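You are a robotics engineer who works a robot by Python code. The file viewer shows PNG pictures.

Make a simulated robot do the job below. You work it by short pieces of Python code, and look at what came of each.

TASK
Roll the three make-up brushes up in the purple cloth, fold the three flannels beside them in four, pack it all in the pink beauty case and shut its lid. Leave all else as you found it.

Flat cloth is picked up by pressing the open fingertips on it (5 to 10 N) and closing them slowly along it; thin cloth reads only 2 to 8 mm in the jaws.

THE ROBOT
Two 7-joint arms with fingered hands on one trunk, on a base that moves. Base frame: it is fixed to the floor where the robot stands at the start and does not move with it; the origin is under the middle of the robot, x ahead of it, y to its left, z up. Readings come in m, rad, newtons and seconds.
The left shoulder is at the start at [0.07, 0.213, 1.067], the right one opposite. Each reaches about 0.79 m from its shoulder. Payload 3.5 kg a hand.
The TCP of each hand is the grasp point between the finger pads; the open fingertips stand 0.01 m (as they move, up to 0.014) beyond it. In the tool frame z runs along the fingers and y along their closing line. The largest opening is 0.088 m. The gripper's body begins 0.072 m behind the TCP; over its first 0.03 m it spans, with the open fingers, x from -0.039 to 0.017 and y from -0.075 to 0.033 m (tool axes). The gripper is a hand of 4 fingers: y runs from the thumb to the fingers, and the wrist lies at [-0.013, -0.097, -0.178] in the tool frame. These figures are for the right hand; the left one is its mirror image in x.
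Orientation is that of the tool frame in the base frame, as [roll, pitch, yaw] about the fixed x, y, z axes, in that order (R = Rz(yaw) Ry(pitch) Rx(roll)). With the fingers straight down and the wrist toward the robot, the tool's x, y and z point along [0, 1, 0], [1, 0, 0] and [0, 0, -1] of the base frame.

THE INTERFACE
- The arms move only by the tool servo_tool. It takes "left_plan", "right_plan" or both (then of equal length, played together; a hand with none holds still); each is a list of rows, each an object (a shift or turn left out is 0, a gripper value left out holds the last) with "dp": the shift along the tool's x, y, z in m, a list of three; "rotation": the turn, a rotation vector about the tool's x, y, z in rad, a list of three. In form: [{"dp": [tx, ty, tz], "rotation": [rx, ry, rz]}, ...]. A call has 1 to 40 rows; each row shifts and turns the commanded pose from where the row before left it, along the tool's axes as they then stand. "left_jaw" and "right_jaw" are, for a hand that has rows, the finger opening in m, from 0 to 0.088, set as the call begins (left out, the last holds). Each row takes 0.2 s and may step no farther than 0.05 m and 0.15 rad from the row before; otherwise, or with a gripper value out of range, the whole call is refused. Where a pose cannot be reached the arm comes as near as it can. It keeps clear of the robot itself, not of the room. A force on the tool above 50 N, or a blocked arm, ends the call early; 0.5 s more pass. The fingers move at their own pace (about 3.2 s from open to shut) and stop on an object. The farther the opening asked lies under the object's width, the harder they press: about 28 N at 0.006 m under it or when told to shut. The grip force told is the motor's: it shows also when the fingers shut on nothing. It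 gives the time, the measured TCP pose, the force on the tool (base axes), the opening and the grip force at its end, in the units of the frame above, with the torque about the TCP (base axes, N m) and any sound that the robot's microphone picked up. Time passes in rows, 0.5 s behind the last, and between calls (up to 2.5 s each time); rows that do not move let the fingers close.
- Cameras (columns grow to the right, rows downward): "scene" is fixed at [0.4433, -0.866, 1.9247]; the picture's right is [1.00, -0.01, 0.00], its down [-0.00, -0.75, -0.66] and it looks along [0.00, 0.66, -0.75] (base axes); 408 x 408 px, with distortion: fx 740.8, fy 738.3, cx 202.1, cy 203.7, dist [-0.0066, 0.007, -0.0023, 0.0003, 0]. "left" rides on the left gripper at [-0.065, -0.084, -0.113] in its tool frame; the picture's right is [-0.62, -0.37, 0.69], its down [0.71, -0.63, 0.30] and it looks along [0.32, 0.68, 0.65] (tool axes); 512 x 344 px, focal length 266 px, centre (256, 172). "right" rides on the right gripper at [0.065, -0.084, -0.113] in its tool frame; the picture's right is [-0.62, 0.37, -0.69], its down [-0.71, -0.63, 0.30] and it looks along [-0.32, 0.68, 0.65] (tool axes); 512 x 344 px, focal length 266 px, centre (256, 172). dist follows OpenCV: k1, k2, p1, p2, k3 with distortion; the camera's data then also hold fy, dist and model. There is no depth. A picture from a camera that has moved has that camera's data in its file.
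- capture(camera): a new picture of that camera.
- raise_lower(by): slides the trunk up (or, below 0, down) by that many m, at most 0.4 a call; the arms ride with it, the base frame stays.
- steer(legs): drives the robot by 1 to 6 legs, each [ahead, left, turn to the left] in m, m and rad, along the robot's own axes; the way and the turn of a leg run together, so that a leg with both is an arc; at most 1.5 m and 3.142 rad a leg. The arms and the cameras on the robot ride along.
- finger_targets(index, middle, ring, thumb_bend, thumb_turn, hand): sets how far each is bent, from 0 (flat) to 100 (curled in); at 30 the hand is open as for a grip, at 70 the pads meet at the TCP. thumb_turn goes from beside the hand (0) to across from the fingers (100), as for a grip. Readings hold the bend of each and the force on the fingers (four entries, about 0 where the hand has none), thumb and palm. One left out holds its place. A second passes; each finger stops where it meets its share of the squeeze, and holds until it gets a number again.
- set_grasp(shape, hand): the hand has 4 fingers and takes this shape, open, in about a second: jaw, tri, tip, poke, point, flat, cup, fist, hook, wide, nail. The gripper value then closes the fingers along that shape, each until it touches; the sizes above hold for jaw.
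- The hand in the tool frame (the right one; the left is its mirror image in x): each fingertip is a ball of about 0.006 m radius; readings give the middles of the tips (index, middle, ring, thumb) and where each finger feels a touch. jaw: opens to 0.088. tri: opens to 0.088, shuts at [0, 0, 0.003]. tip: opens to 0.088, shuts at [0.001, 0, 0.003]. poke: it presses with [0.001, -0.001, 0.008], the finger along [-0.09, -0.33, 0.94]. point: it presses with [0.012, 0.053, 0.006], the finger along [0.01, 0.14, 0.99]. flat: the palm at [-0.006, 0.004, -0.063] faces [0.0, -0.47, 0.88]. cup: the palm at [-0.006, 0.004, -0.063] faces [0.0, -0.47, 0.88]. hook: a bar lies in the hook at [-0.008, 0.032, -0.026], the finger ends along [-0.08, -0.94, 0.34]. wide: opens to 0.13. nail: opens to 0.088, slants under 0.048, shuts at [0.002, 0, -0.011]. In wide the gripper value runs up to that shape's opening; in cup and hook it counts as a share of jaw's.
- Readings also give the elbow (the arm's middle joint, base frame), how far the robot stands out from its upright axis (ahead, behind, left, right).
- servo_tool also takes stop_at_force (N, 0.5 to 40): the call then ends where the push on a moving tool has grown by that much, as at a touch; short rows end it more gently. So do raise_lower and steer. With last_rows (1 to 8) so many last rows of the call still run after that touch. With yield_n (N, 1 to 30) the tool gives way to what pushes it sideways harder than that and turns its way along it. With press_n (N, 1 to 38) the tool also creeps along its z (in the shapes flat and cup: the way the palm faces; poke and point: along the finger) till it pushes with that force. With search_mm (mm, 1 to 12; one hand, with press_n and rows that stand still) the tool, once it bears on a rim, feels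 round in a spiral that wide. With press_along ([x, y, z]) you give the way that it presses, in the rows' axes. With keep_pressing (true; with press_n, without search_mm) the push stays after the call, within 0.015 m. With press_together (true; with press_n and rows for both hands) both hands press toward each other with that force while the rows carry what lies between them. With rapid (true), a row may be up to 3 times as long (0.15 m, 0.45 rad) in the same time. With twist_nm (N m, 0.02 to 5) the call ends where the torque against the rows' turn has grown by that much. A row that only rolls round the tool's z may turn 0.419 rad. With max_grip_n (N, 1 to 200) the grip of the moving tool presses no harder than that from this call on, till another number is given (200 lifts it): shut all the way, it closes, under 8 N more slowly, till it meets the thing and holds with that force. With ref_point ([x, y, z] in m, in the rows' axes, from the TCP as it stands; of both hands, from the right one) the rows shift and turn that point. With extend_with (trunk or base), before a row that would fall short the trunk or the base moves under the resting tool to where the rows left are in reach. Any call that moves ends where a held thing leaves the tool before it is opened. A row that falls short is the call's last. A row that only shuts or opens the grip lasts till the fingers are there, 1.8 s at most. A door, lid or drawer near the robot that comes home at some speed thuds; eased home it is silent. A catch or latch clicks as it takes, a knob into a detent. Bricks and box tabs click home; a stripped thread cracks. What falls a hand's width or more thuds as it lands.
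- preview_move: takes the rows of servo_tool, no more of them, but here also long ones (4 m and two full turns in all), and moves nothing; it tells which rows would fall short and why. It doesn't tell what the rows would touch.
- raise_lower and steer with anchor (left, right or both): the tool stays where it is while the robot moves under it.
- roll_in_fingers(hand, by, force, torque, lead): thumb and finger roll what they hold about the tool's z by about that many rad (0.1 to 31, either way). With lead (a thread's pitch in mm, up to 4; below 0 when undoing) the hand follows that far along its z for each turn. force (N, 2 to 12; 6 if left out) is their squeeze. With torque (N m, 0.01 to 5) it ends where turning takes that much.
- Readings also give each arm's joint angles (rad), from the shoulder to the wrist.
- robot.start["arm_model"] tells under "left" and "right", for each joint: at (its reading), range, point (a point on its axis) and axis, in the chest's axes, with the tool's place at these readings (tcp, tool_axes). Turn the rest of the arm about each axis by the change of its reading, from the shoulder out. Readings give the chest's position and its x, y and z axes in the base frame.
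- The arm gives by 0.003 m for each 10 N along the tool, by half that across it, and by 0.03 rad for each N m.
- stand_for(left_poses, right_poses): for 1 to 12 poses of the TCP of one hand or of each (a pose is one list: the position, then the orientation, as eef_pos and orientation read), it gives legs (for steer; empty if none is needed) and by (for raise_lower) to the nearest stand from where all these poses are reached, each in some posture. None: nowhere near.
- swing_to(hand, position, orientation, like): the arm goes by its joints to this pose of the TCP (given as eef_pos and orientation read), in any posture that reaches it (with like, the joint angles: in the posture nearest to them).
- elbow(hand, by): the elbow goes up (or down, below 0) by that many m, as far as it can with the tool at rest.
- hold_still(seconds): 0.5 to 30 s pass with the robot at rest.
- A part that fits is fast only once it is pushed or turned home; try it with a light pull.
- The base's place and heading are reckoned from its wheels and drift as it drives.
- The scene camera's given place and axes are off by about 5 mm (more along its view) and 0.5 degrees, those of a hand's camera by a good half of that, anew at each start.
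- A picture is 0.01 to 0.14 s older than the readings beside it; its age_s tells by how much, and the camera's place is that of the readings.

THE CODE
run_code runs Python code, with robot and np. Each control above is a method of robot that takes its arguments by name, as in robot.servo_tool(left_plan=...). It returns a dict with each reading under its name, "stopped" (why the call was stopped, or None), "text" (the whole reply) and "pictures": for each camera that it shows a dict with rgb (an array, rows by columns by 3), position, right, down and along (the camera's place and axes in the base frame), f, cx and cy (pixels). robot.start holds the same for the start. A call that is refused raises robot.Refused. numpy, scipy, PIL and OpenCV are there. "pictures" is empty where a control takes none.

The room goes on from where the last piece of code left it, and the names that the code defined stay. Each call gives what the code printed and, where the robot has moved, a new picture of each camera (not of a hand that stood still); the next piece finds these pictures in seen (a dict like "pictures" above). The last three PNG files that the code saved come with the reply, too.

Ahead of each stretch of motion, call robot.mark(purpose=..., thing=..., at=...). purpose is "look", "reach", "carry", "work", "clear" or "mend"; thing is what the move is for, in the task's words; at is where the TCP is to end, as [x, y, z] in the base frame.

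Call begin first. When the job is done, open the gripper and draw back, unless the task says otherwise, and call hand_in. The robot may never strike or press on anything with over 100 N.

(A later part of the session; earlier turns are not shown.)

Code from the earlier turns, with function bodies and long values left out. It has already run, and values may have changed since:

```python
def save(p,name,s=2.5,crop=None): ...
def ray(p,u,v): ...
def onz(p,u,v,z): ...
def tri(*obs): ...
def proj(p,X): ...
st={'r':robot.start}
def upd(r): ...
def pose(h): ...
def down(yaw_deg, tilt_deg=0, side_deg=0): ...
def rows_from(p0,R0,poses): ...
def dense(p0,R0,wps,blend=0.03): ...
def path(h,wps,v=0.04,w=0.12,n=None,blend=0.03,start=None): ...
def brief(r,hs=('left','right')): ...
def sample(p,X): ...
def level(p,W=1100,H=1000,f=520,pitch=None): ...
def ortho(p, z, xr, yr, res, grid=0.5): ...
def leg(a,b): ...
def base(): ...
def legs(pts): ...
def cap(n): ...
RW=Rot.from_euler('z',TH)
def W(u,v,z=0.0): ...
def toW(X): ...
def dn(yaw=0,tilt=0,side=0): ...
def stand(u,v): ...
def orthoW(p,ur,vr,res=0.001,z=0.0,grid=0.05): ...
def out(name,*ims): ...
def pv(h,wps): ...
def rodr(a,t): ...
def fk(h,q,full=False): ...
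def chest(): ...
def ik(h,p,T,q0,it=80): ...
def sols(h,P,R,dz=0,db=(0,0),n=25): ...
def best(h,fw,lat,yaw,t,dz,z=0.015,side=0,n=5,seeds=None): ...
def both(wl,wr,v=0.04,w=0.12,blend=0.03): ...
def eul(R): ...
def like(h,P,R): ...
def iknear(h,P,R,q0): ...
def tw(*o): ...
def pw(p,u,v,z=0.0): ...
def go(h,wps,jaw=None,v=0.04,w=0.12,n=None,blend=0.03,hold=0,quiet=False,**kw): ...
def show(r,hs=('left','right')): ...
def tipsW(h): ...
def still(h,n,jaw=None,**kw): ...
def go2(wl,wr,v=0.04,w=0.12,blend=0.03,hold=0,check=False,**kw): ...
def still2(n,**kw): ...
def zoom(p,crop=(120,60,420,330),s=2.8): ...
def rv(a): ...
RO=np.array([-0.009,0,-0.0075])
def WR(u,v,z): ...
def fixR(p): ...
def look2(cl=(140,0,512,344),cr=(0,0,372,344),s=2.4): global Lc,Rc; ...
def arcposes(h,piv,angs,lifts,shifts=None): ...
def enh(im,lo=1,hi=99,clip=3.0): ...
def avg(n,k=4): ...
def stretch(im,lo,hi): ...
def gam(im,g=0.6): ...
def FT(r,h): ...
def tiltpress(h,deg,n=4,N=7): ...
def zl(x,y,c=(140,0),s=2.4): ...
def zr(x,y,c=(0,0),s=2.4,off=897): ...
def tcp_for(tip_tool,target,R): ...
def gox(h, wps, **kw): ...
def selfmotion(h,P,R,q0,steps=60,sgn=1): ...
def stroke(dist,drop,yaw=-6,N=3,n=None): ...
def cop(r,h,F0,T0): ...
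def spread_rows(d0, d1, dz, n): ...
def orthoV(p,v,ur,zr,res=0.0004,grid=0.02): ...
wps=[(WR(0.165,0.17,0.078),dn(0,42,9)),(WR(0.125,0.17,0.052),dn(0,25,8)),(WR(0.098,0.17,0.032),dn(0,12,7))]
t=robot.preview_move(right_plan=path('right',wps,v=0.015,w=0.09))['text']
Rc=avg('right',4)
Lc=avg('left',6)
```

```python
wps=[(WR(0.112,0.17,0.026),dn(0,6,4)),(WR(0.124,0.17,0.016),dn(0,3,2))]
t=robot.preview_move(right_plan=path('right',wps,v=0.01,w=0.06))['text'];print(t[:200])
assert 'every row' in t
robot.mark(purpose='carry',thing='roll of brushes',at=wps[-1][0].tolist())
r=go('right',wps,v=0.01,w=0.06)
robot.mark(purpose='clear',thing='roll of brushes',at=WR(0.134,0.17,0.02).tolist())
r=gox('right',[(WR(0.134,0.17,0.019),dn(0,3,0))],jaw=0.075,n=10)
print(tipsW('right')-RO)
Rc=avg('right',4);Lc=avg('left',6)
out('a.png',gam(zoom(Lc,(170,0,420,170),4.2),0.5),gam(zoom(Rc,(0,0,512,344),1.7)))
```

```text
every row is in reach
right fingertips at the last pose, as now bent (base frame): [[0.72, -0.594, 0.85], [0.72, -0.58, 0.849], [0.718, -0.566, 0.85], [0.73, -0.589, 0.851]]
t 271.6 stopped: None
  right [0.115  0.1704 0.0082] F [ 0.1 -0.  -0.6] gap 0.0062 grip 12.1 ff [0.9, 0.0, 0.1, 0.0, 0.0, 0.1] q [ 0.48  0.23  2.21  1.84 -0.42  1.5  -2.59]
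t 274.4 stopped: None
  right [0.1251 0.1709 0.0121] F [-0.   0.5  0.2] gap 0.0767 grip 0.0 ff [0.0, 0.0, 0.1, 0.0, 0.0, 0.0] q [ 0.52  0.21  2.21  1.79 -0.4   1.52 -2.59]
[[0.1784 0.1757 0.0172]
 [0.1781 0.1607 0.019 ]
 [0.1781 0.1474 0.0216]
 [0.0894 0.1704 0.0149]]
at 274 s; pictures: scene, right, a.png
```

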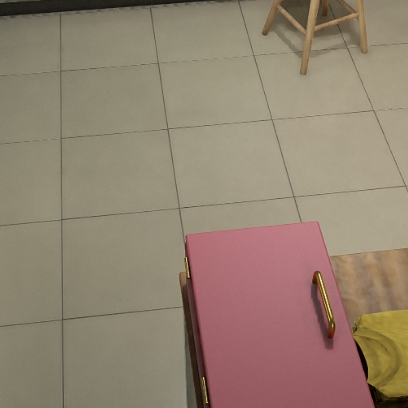

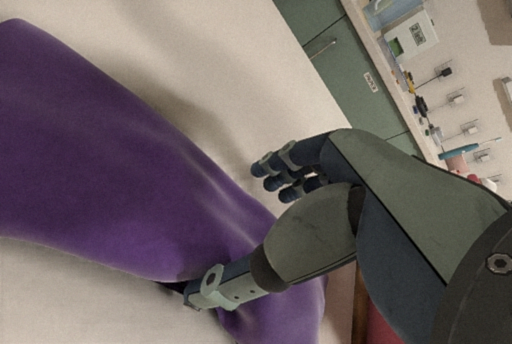

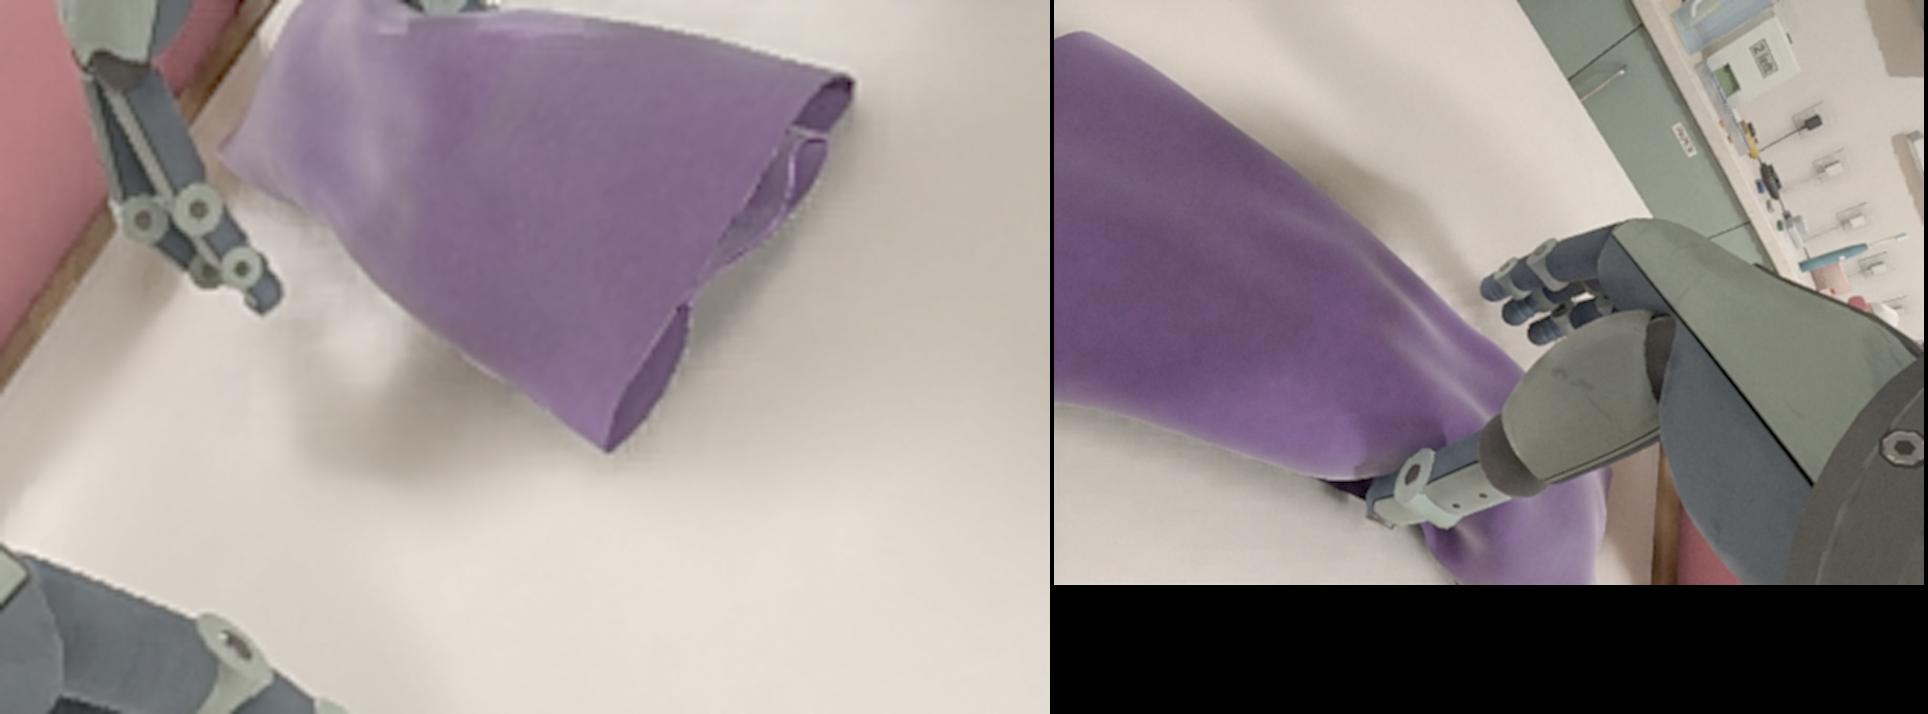

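```python
a=gam(orthoW(Rc,(0.02,0.22),(0.0,0.34),0.0004,0.01,0.02));b=gam(orthoW(Lc,(0.02,0.22),(0.0,0.34),0.0004,0.008,0.02))
out('a.png',a,b)
Lc=avg('left',10);out('b.png',gam(zoom(Lc,(300,5,390,115),9),0.5))
```

```text
at 274 s; pictures: a.png, b.png
```

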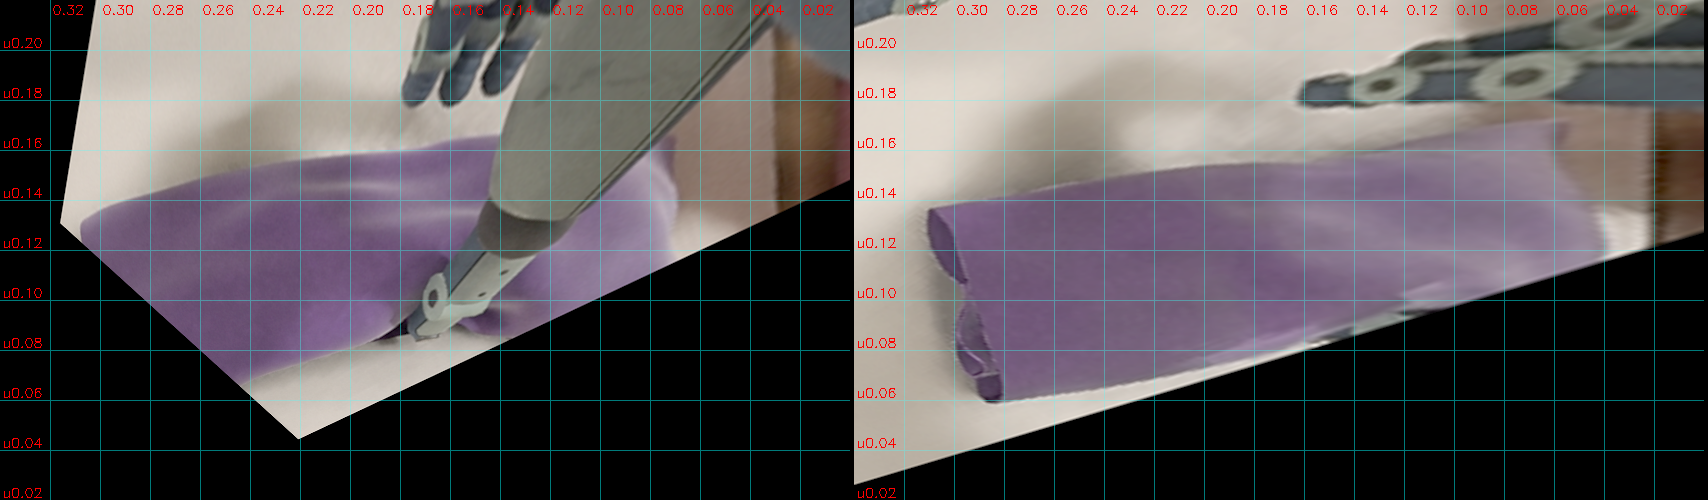

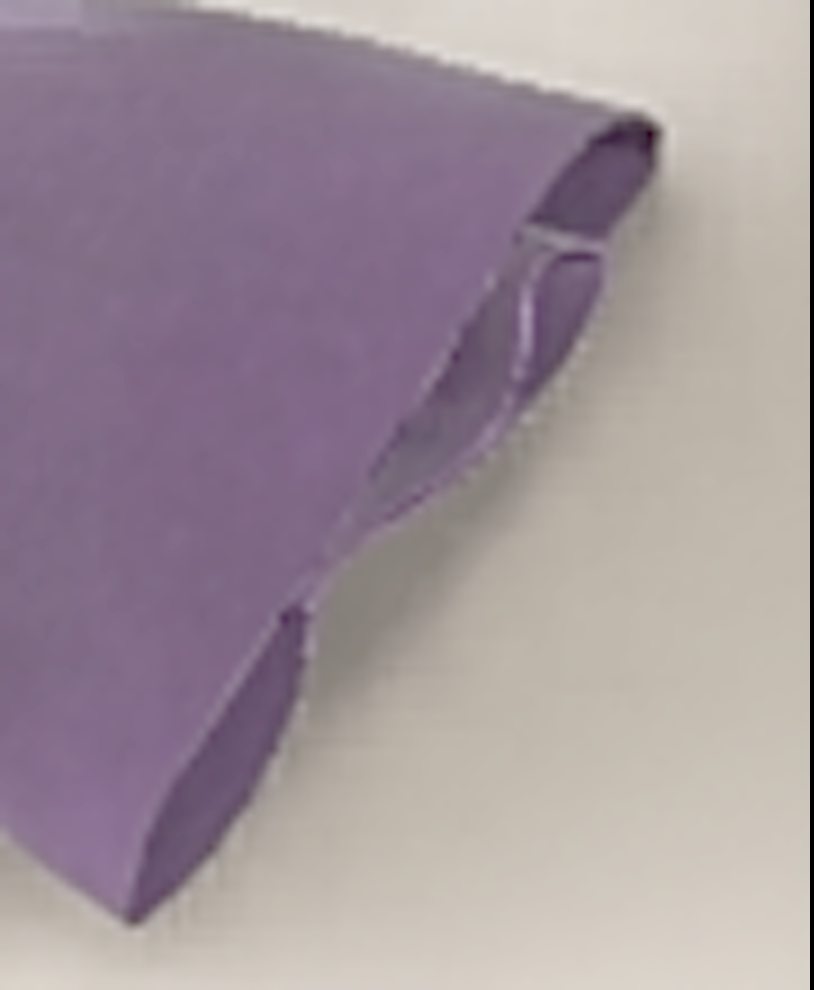

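```python
robot.mark(purpose='mend',thing='roll of brushes',at=WR(0.122,0.18,0.01).tolist())
wps=[(WR(0.127,0.176,0.032),dn(6,1)),(WR(0.122,0.18,0.028),dn(9,0))]
t=robot.preview_move(right_plan=path('right',wps+[(WR(0.122,0.18,0.009),dn(9,0))],v=0.01,w=0.06))['text'];print(t[:200])
assert 'every row' in t
r=go('right',wps,jaw=0.086,v=0.01,w=0.06)
F0,T0=FT(r,'right')
r=go('right',[(WR(0.122,0.18,0.0085),dn(9,0))],v=0.005,stop_at_force=4)
print(cop(r,'right',F0,T0));print(tipsW('right')-RO)
look2()
```

```text
every row is in reach
right fingertips at the last pose, as now bent (base frame): [[0.686, -0.615, 0.84], [0.682, -0.6, 0.841], [0.678, -0.588, 0.844], [0.77, -0.585, 0.841]]
t 275.9 stopped: None
  right [0.1124 0.18   0.0202] F [ 0.4 -0.1  0.2] gap 0.0872 grip 0.1 ff [0.0, 0.0, 0.0, 0.0, 0.0, 0.0] q [ 0.41  0.11  2.4   1.84 -0.27  1.53 -2.8 ]
t 277.6 stopped: None
  right [0.1132 0.18   0.0018] F [0.  0.  3.4] gap 0.0869 grip 0.0 ff [0.0, 3.0, 0.1, 0.0, 0.0, 0.0] q [ 0.39  0.11  2.4   1.8  -0.27  1.48 -2.79]
(array([-0.4,  0.1,  3.2]), 0.0394, -0.021)
[[0.1688 0.1923 0.0059]
 [0.1717 0.1781 0.0061]
 [0.1743 0.1649 0.0094]
 [0.0729 0.1716 0.0084]]
at 278 s; pictures: scene, right, a.png
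```

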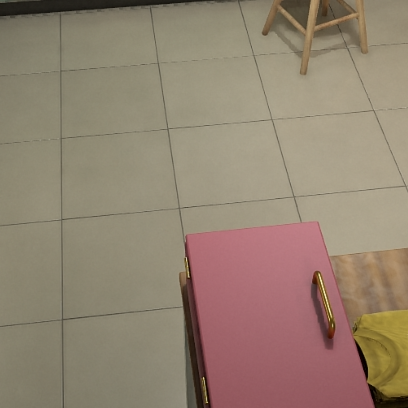

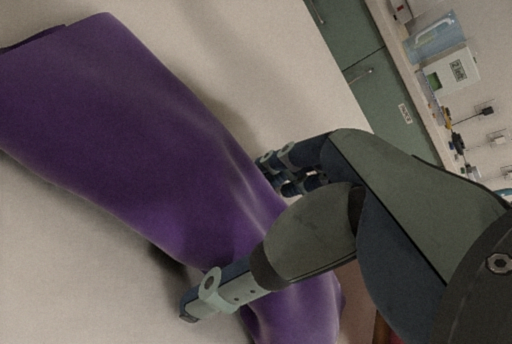

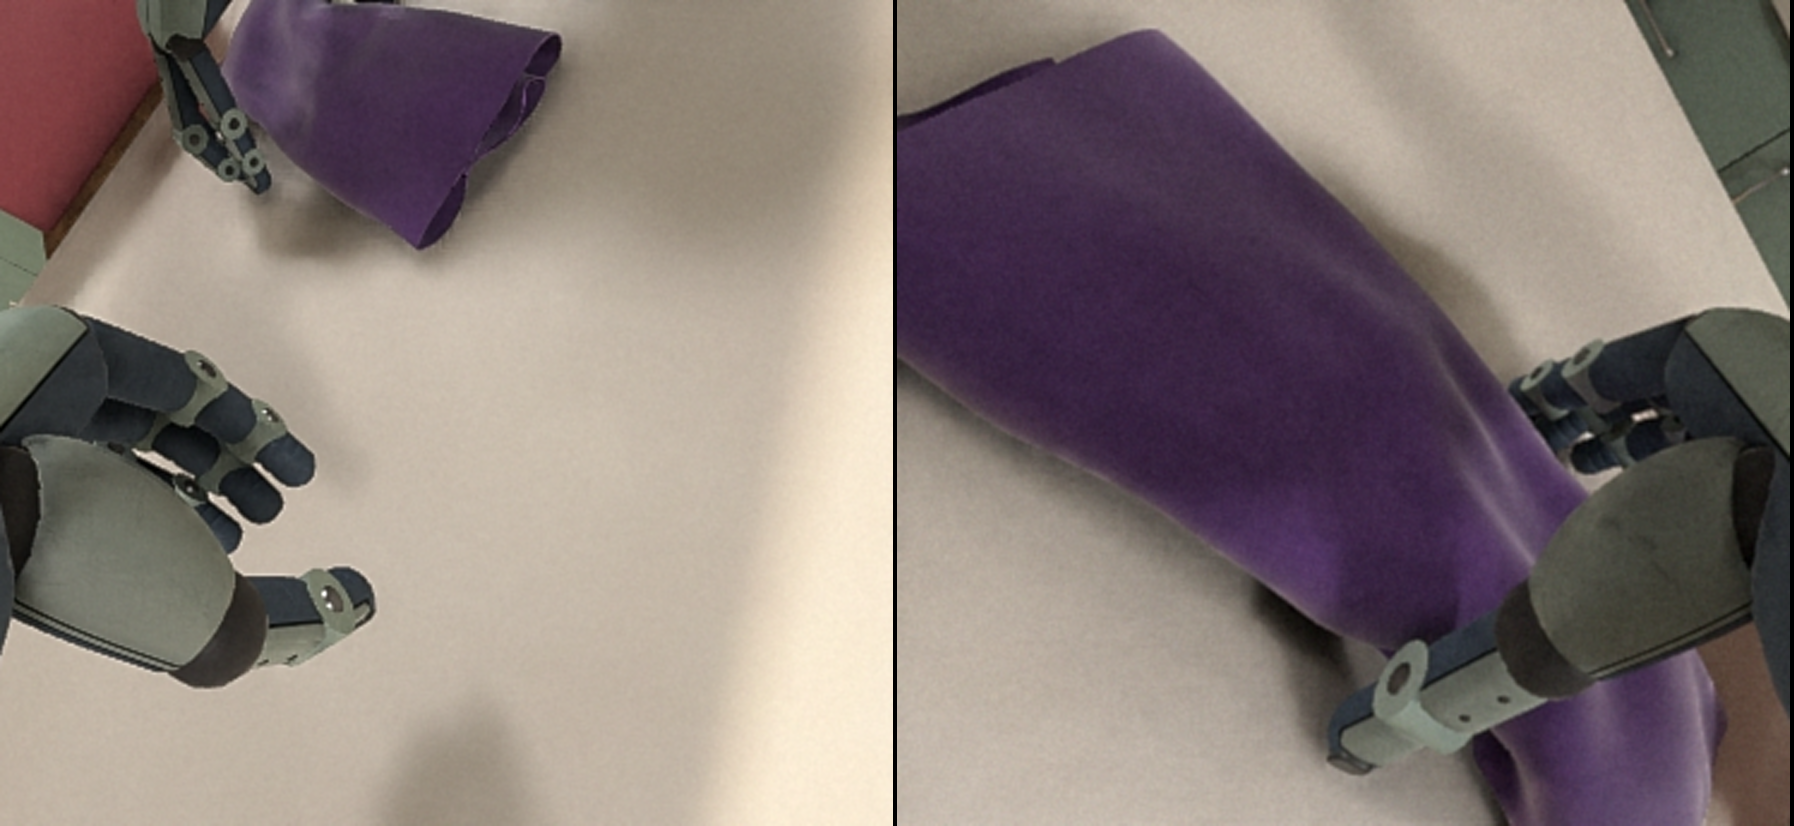

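```python
r=go('right',[(WR(0.129,0.181,0.0098),dn(8,1))],jaw=0.021,n=13,max_grip_n=10)
print(tipsW('right')-RO,st['r']['right_bend'])
r=go('right',[(WR(0.132,0.181,0.025),dn(7,2)),(WR(0.142,0.181,0.048),dn(4,5,3))],v=0.008,w=0.06)
Rc=avg('right',4);Lc=avg('left',4)
out('a.png',gam(zoom(Lc,(130,0,400,200),3.6)),gam(zoom(Rc,(0,0,512,344),1.8)))
```

```text
t 281.9 stopped: None
  right [0.119  0.1813 0.0031] F [-1.8 -0.1  5.9] gap 0.0111 grip 0.4 ff [0.2, 0.0, 0.0, 0.1, 6.8, 0.0] q [ 0.42  0.11  2.38  1.78 -0.28  1.47 -2.77]
[[0.1342 0.1874 0.0064]
 [0.136  0.1731 0.0082]
 [0.1326 0.1579 0.0109]
 [0.108  0.1793 0.0075]] [69.0, 69.0, 71.0, 60.0, 100.0]
t 283.9 stopped: None
  right [0.1344 0.1805 0.0383] F [ 0.5  0.5 -0.8] gap 0.0108 grip 0.7 ff [0.3, 0.1, 0.1, 0.0, 0.3, 0.0] q [ 0.46  0.13  2.37  1.84 -0.31  1.47 -2.7 ]
at 284 s; pictures: scene, right, a.png
```

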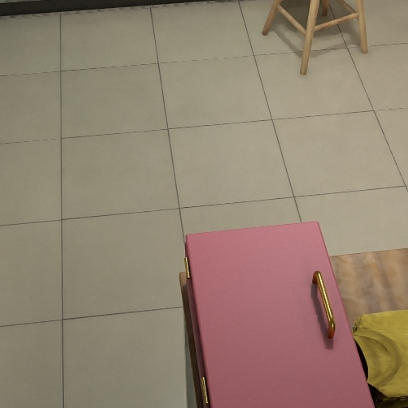

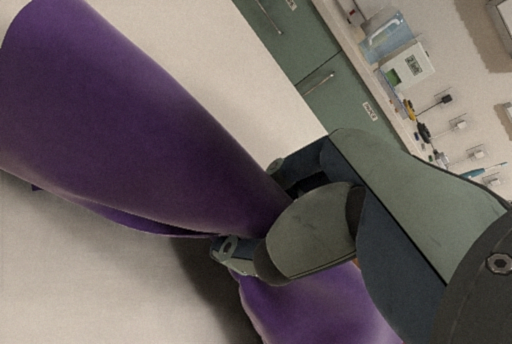

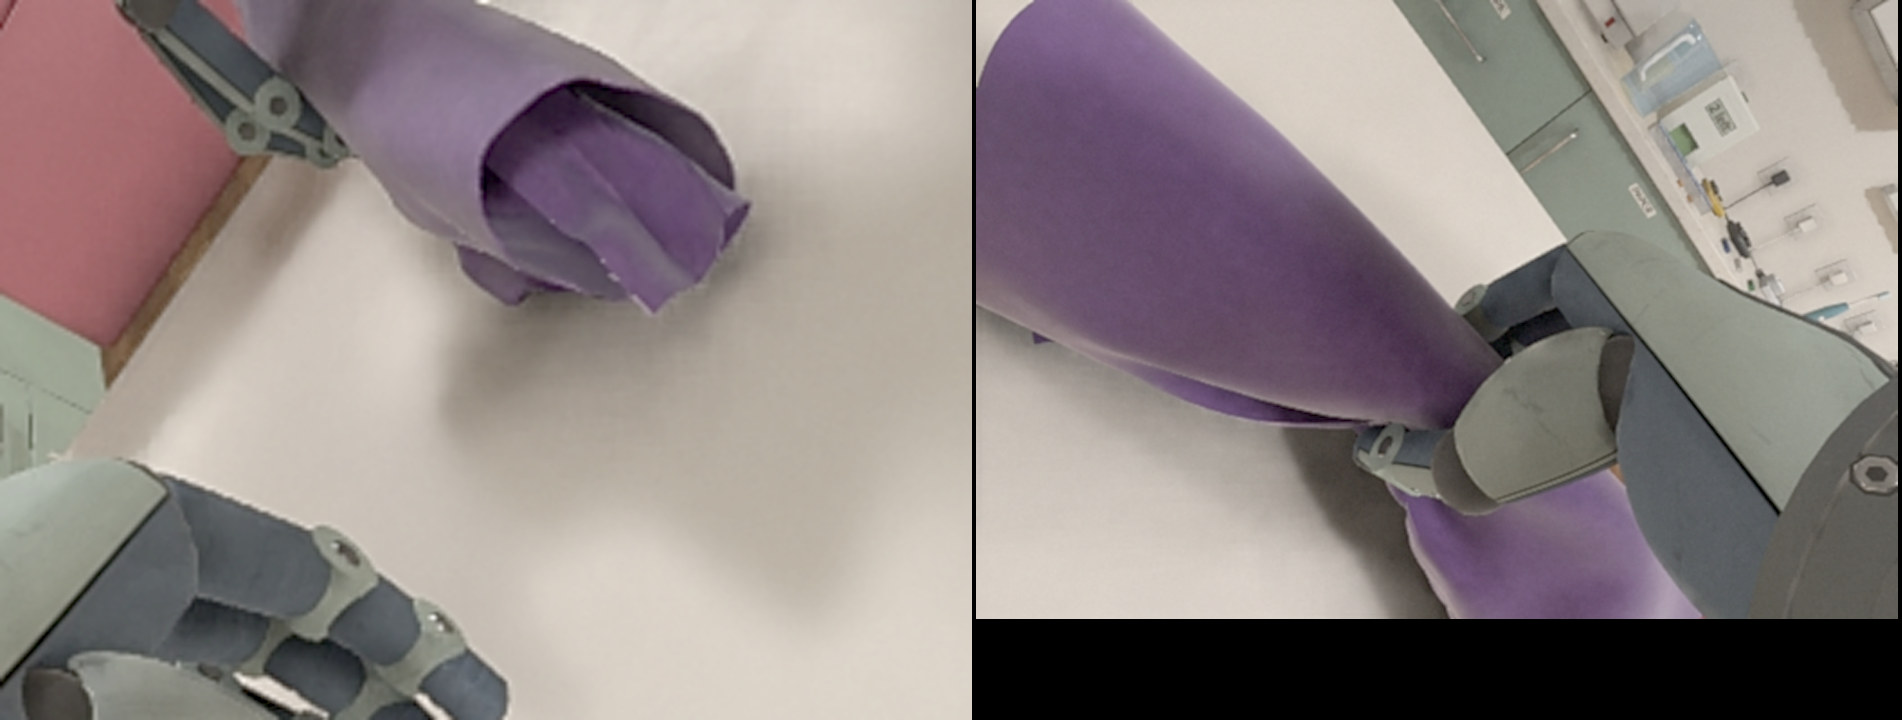

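```python
wps=[(WR(0.165,0.181,0.068),dn(0,38,3))]
t=robot.preview_move(right_plan=path('right',wps,v=0.012,w=0.08))['text'];print(t[:200])
assert 'every row' in t
robot.mark(purpose='mend',thing='roll of brushes',at=wps[-1][0].tolist())
r=go('right',wps,v=0.012,w=0.08)
r=upd(robot.finger_targets(index=60,middle=60,ring=61,hand='right'));show(r,['right']);print(st['r']['right_fingertips'])
Rc=avg('right',4);Lc=avg('left',4)
out('a.png',gam(zoom(Lc,(100,0,370,200),3.6)),gam(zoom(Rc,(0,0,512,344),1.8)))
```

```text
every row is in reach
right fingertips at the last pose, as now bent (base frame): [[0.678, -0.61, 0.905], [0.676, -0.596, 0.905], [0.679, -0.581, 0.904], [0.698, -0.603, 0.889]]
t 286.9 stopped: None
  right [0.1566 0.1814 0.0603] F [ 0.4  0.3 -0.6] gap 0.0103 grip 0.8 ff [0.3, 0.0, 0.0, 0.1, 0.3, 0.1] q [ 1.33  0.19  0.81  1.74 -1.46  1.43 -2.26]
t 288.3 stopped: None
  right [0.1565 0.1815 0.0601] F [ 0.6  0.3 -0.3] gap 0.0192 grip 0.0 ff [0.0, 0.0, 0.0, 0.0, 0.0, 0.0] q [ 1.33  0.19  0.81  1.74 -1.46  1.43 -2.26]
[[0.0055, 0.016, 0.0044], [-0.0085, 0.0153, 0.0039], [-0.0231, 0.0111, 0.0006], [-0.0002, -0.0172, 0.0014]]
at 289 s; pictures: scene, right, a.png
```

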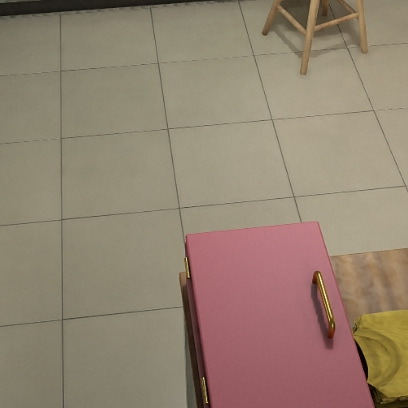

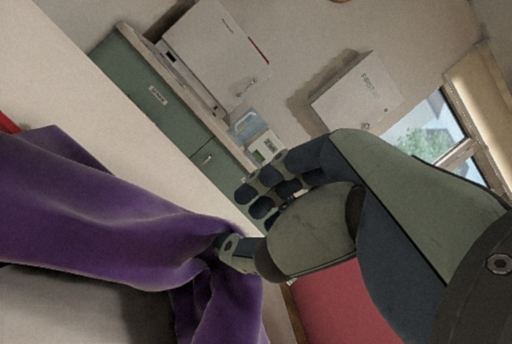

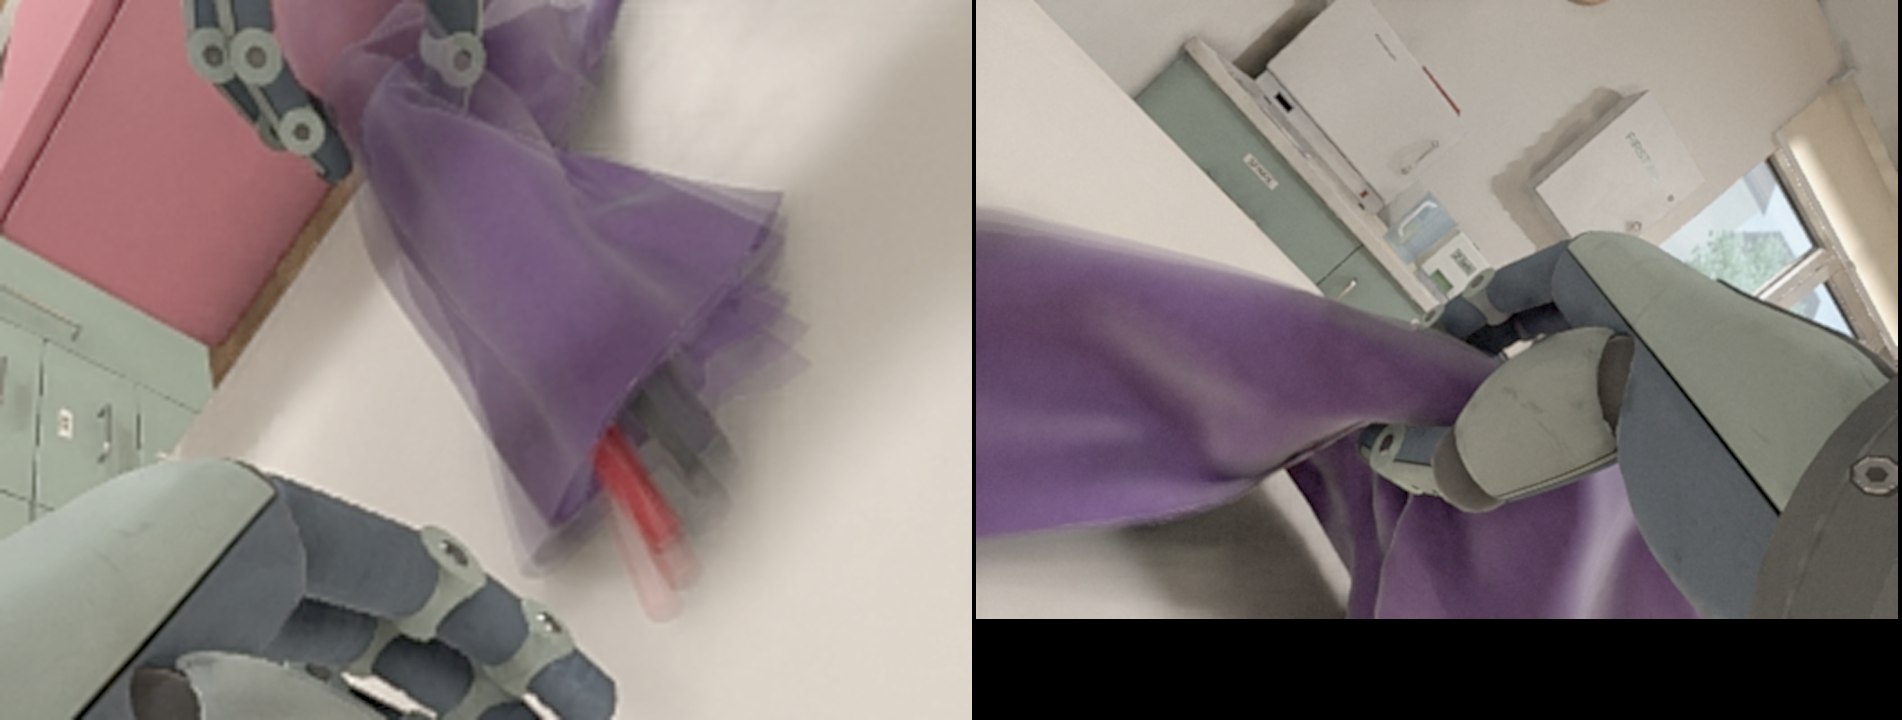

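```python
Rc=avg('right',1);Lc=avg('left',1)
Rc=avg('right',3);Lc=avg('left',3)
out('a.png',gam(zoom(Lc,(100,0,400,260),3.2)),gam(zoom(Rc,(0,0,512,344),1.8)))
out('b.png',gam(orthoW(Lc,(0.04,0.30),(0.05,0.48),0.0005,0.006,0.02)))
```

```text
at 290 s; pictures: a.png, b.png
```

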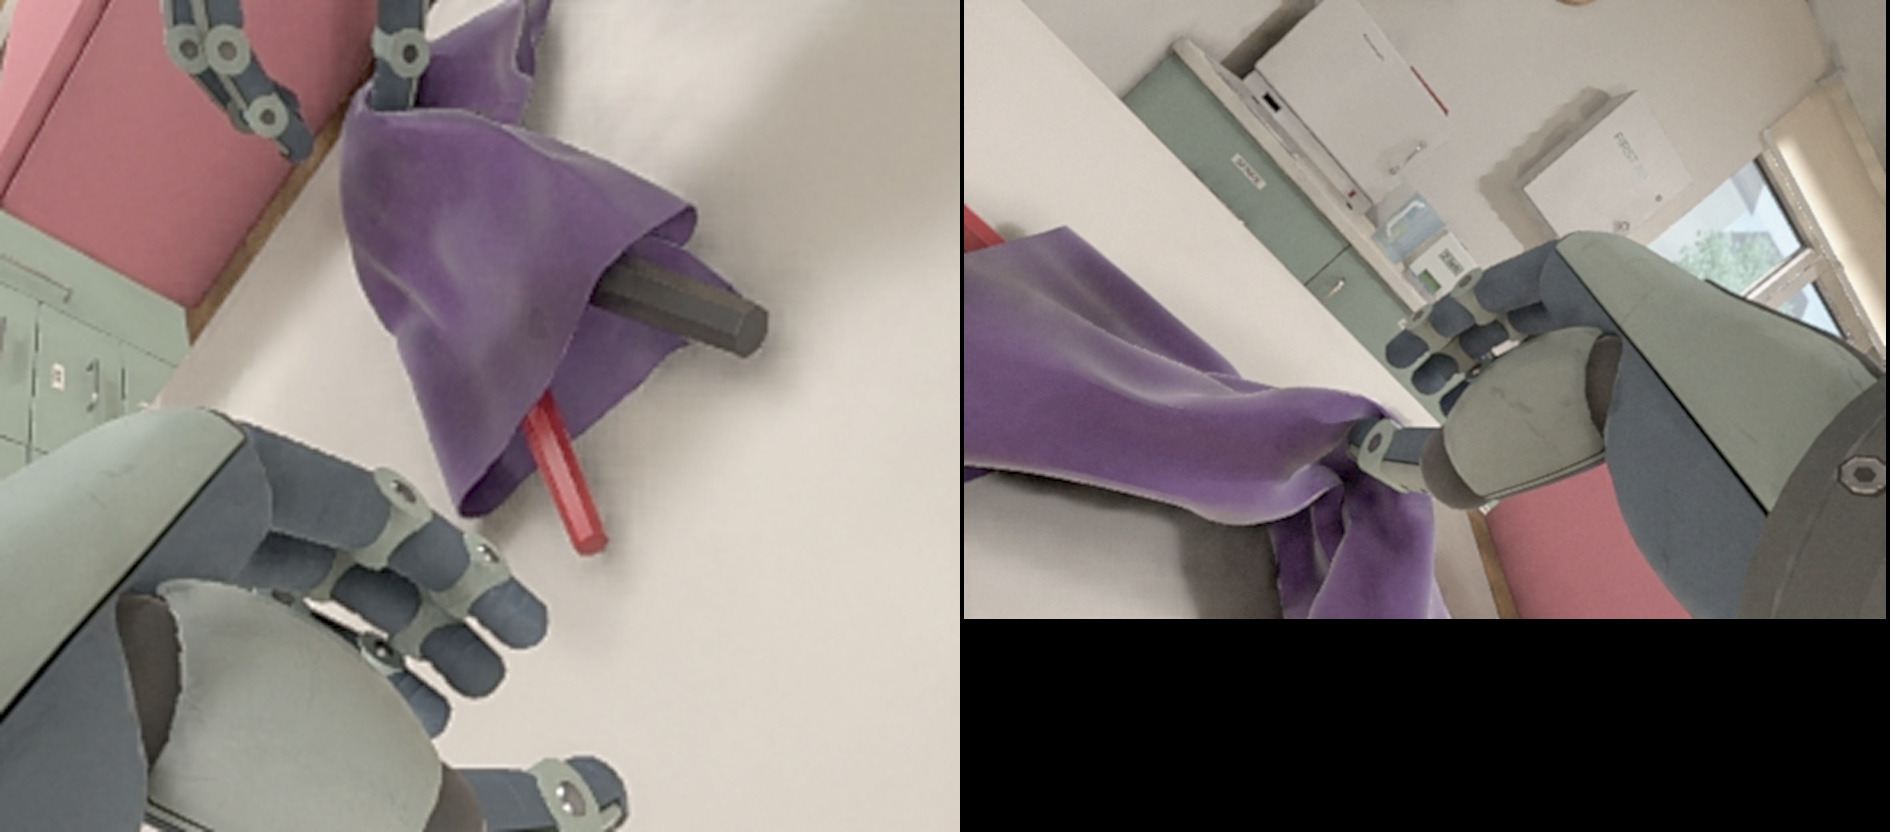

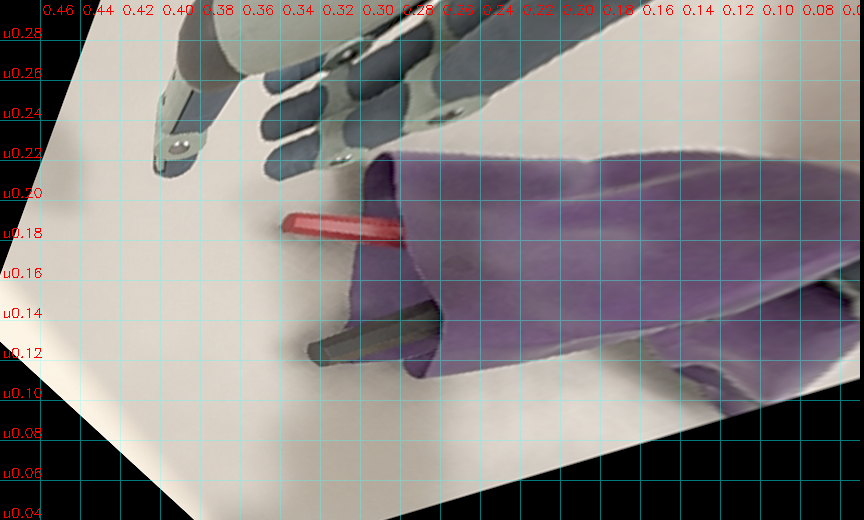

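```python
r=still('right',4,jaw=0.0,max_grip_n=15)
wl=[(W(0.15,0.42,0.16),dn(-85,-5))]
wr=[(WR(0.175,0.181,0.10),dn(0,25,0)),(WR(0.20,0.181,0.125),dn(0,20,0))]
robot.mark(purpose='mend',thing='purple cloth',at=wr[-1][0].tolist())
r=go2(wl,wr,v=0.012,w=0.06,check=True)
Lc=avg('left',1);Rc=avg('right',3);Lc=avg('left',3)
out('a.png',gam(zoom(Lc,(100,0,400,260),3.2)),gam(zoom(Rc,(0,0,512,344),1.8)))
out('b.png',gam(orthoW(Lc,(0.0,0.34),(0.0,0.42),0.0005,0.006,0.02)))
```

```text
t 292.3 stopped: None
  right [0.1564 0.1814 0.0603] F [ 0.4  0.1 -0.2] gap 0.0 grip 14.7 ff [0.0, 0.0, 0.0, 0.1, 0.0, 0.1] q [ 1.33  0.19  0.81  1.74 -1.46  1.43 -2.26]
t 295.6 stopped: None
  left [0.1505 0.4201 0.1596] F [-0.6 -0.2 -0.3] gap 0.0251 grip 0.0 ff [0.1, 0.1, 0.0, 0.0, 0.1, 0.0] q [ 2.14  0.67  0.73  1.4   0.62 -0.86 -2.04]
  right [0.1908 0.1805 0.1172] F [0.2 0.3 0. ] gap 0.0 grip 15.1 ff [0.1, 0.0, 0.0, 0.0, 0.1, 0.0] q [ 0.82  0.24  2.05  1.78 -0.58  1.47 -2.61]
at 296 s; pictures: scene, right, left, a.png, b.png
```

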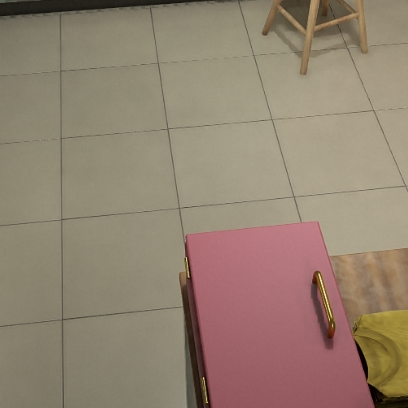

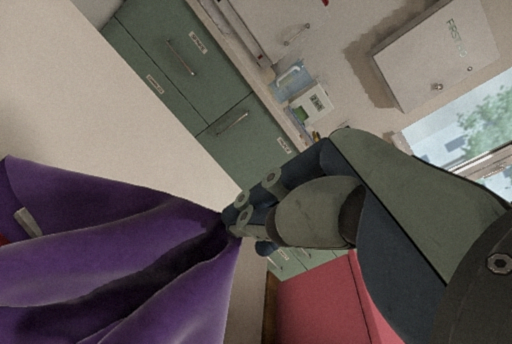

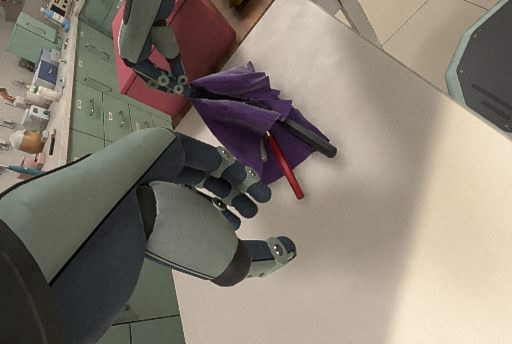

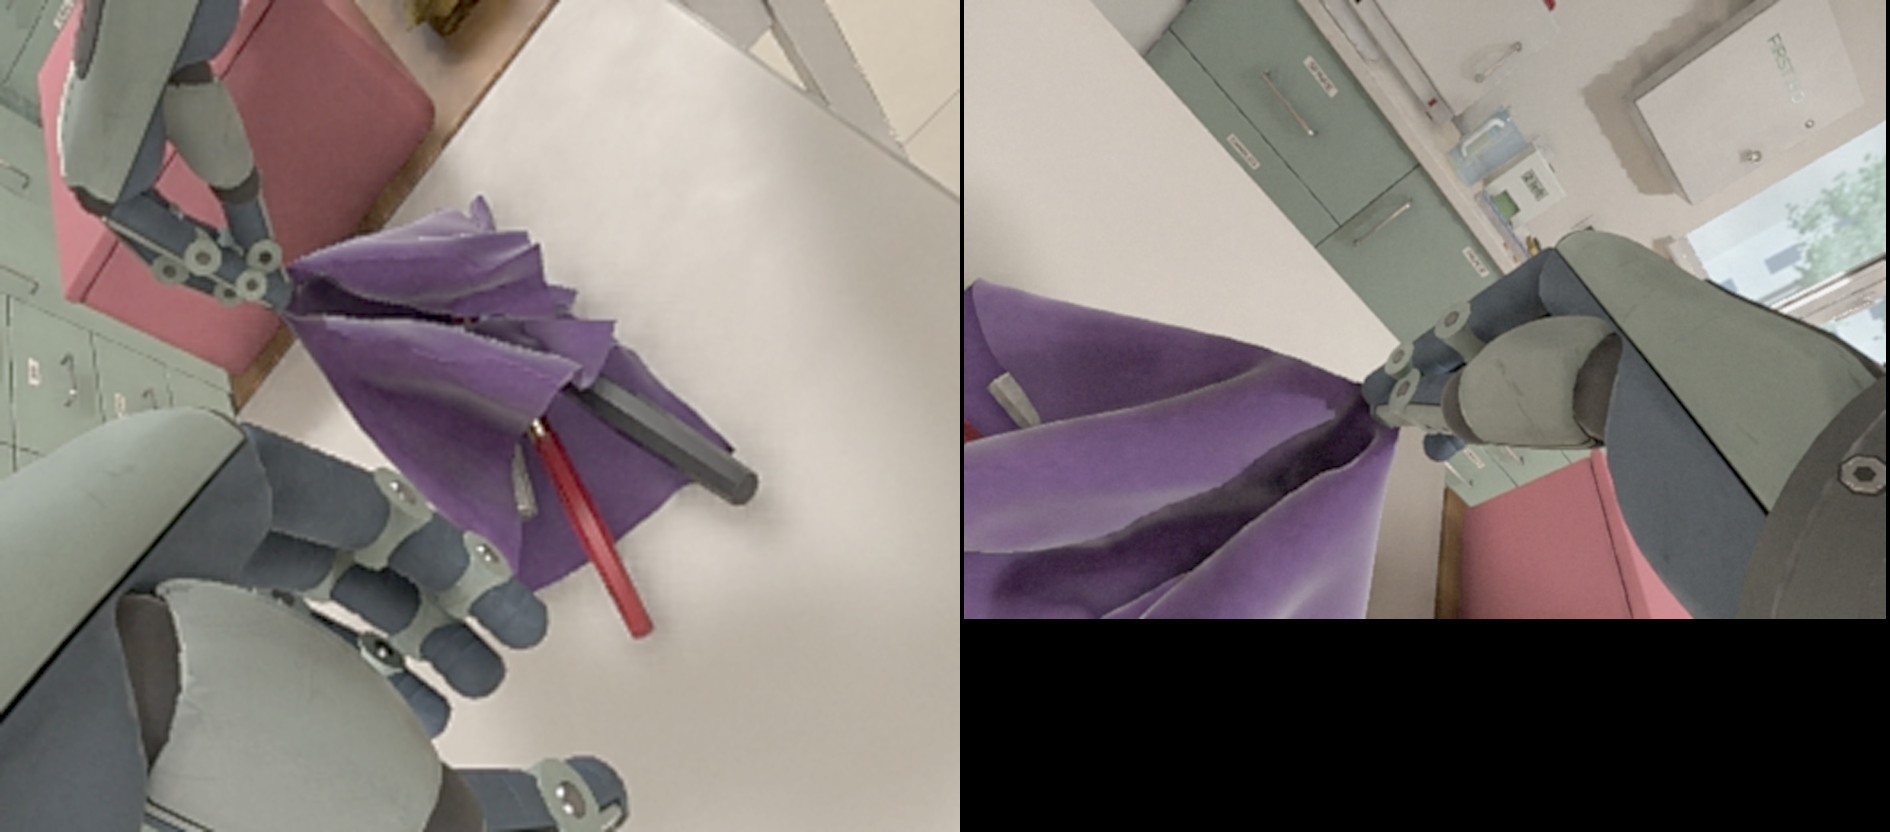

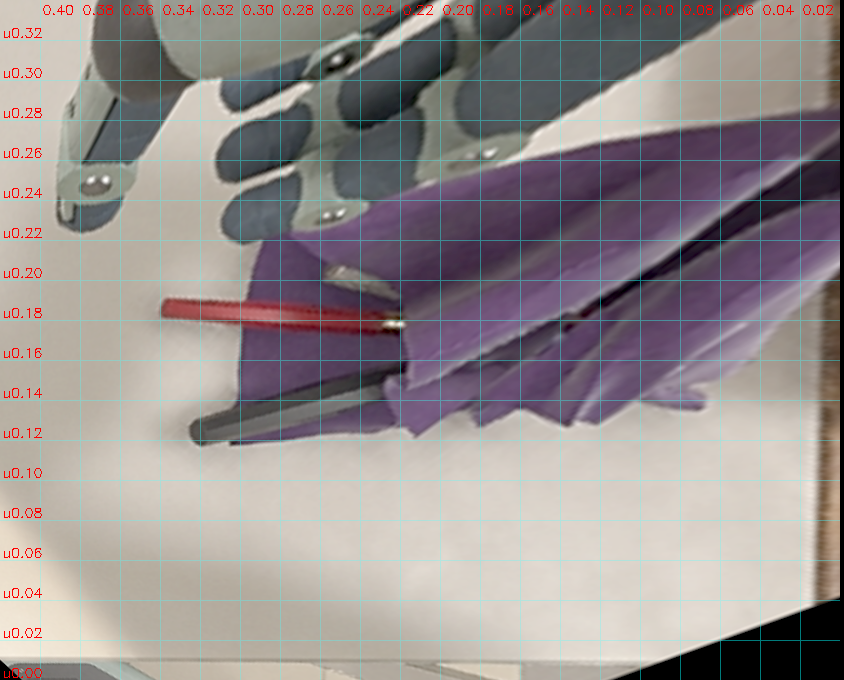

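```python
wps=[(WR(0.12,0.181,0.115),dn(0,22)),(WR(0.045,0.181,0.085),dn(0,20)),(WR(0.045,0.181,0.055),dn(0,15)),(WR(0.085,0.181,0.032),dn(0,10)),(WR(0.12,0.181,0.03),dn(0,6))]
t=robot.preview_move(right_plan=path('right',wps,v=0.018,w=0.06,blend=0.02))['text'];print(t[:400])
assert 'every row' in t
robot.mark(purpose='mend',thing='purple cloth',at=wps[-1][0].tolist())
r=go('right',wps,v=0.018,w=0.06,blend=0.02)
Lc=avg('left',1);Rc=avg('right',3);Lc=avg('left',3)
out('a.png',gam(zoom(Lc,(150,0,450,260),3.2)),gam(zoom(Rc,(0,0,512,344),1.8)))
out('b.png',gam(orthoW(Lc,(-0.04,0.30),(0.0,0.42),0.0005,0.006,0.02)))
```

```text
every row is in reach
right fingertips at the last pose, as now bent (base frame): [[0.731, -0.604, 0.863], [0.725, -0.59, 0.861], [0.727, -0.575, 0.866], [0.73, -0.596, 0.863]]
t 299.5 stopped: None
  right [0.1112 0.181  0.0226] F [0.  0.1 0.6] gap 0.0 grip 15.3 ff [0.0, 0.0, 0.1, 0.0, 0.1, 0.0] q [ 0.64  0.26  1.97  1.84 -0.7   1.57 -2.65]
at 301 s; pictures: scene, right, a.png, b.png
```

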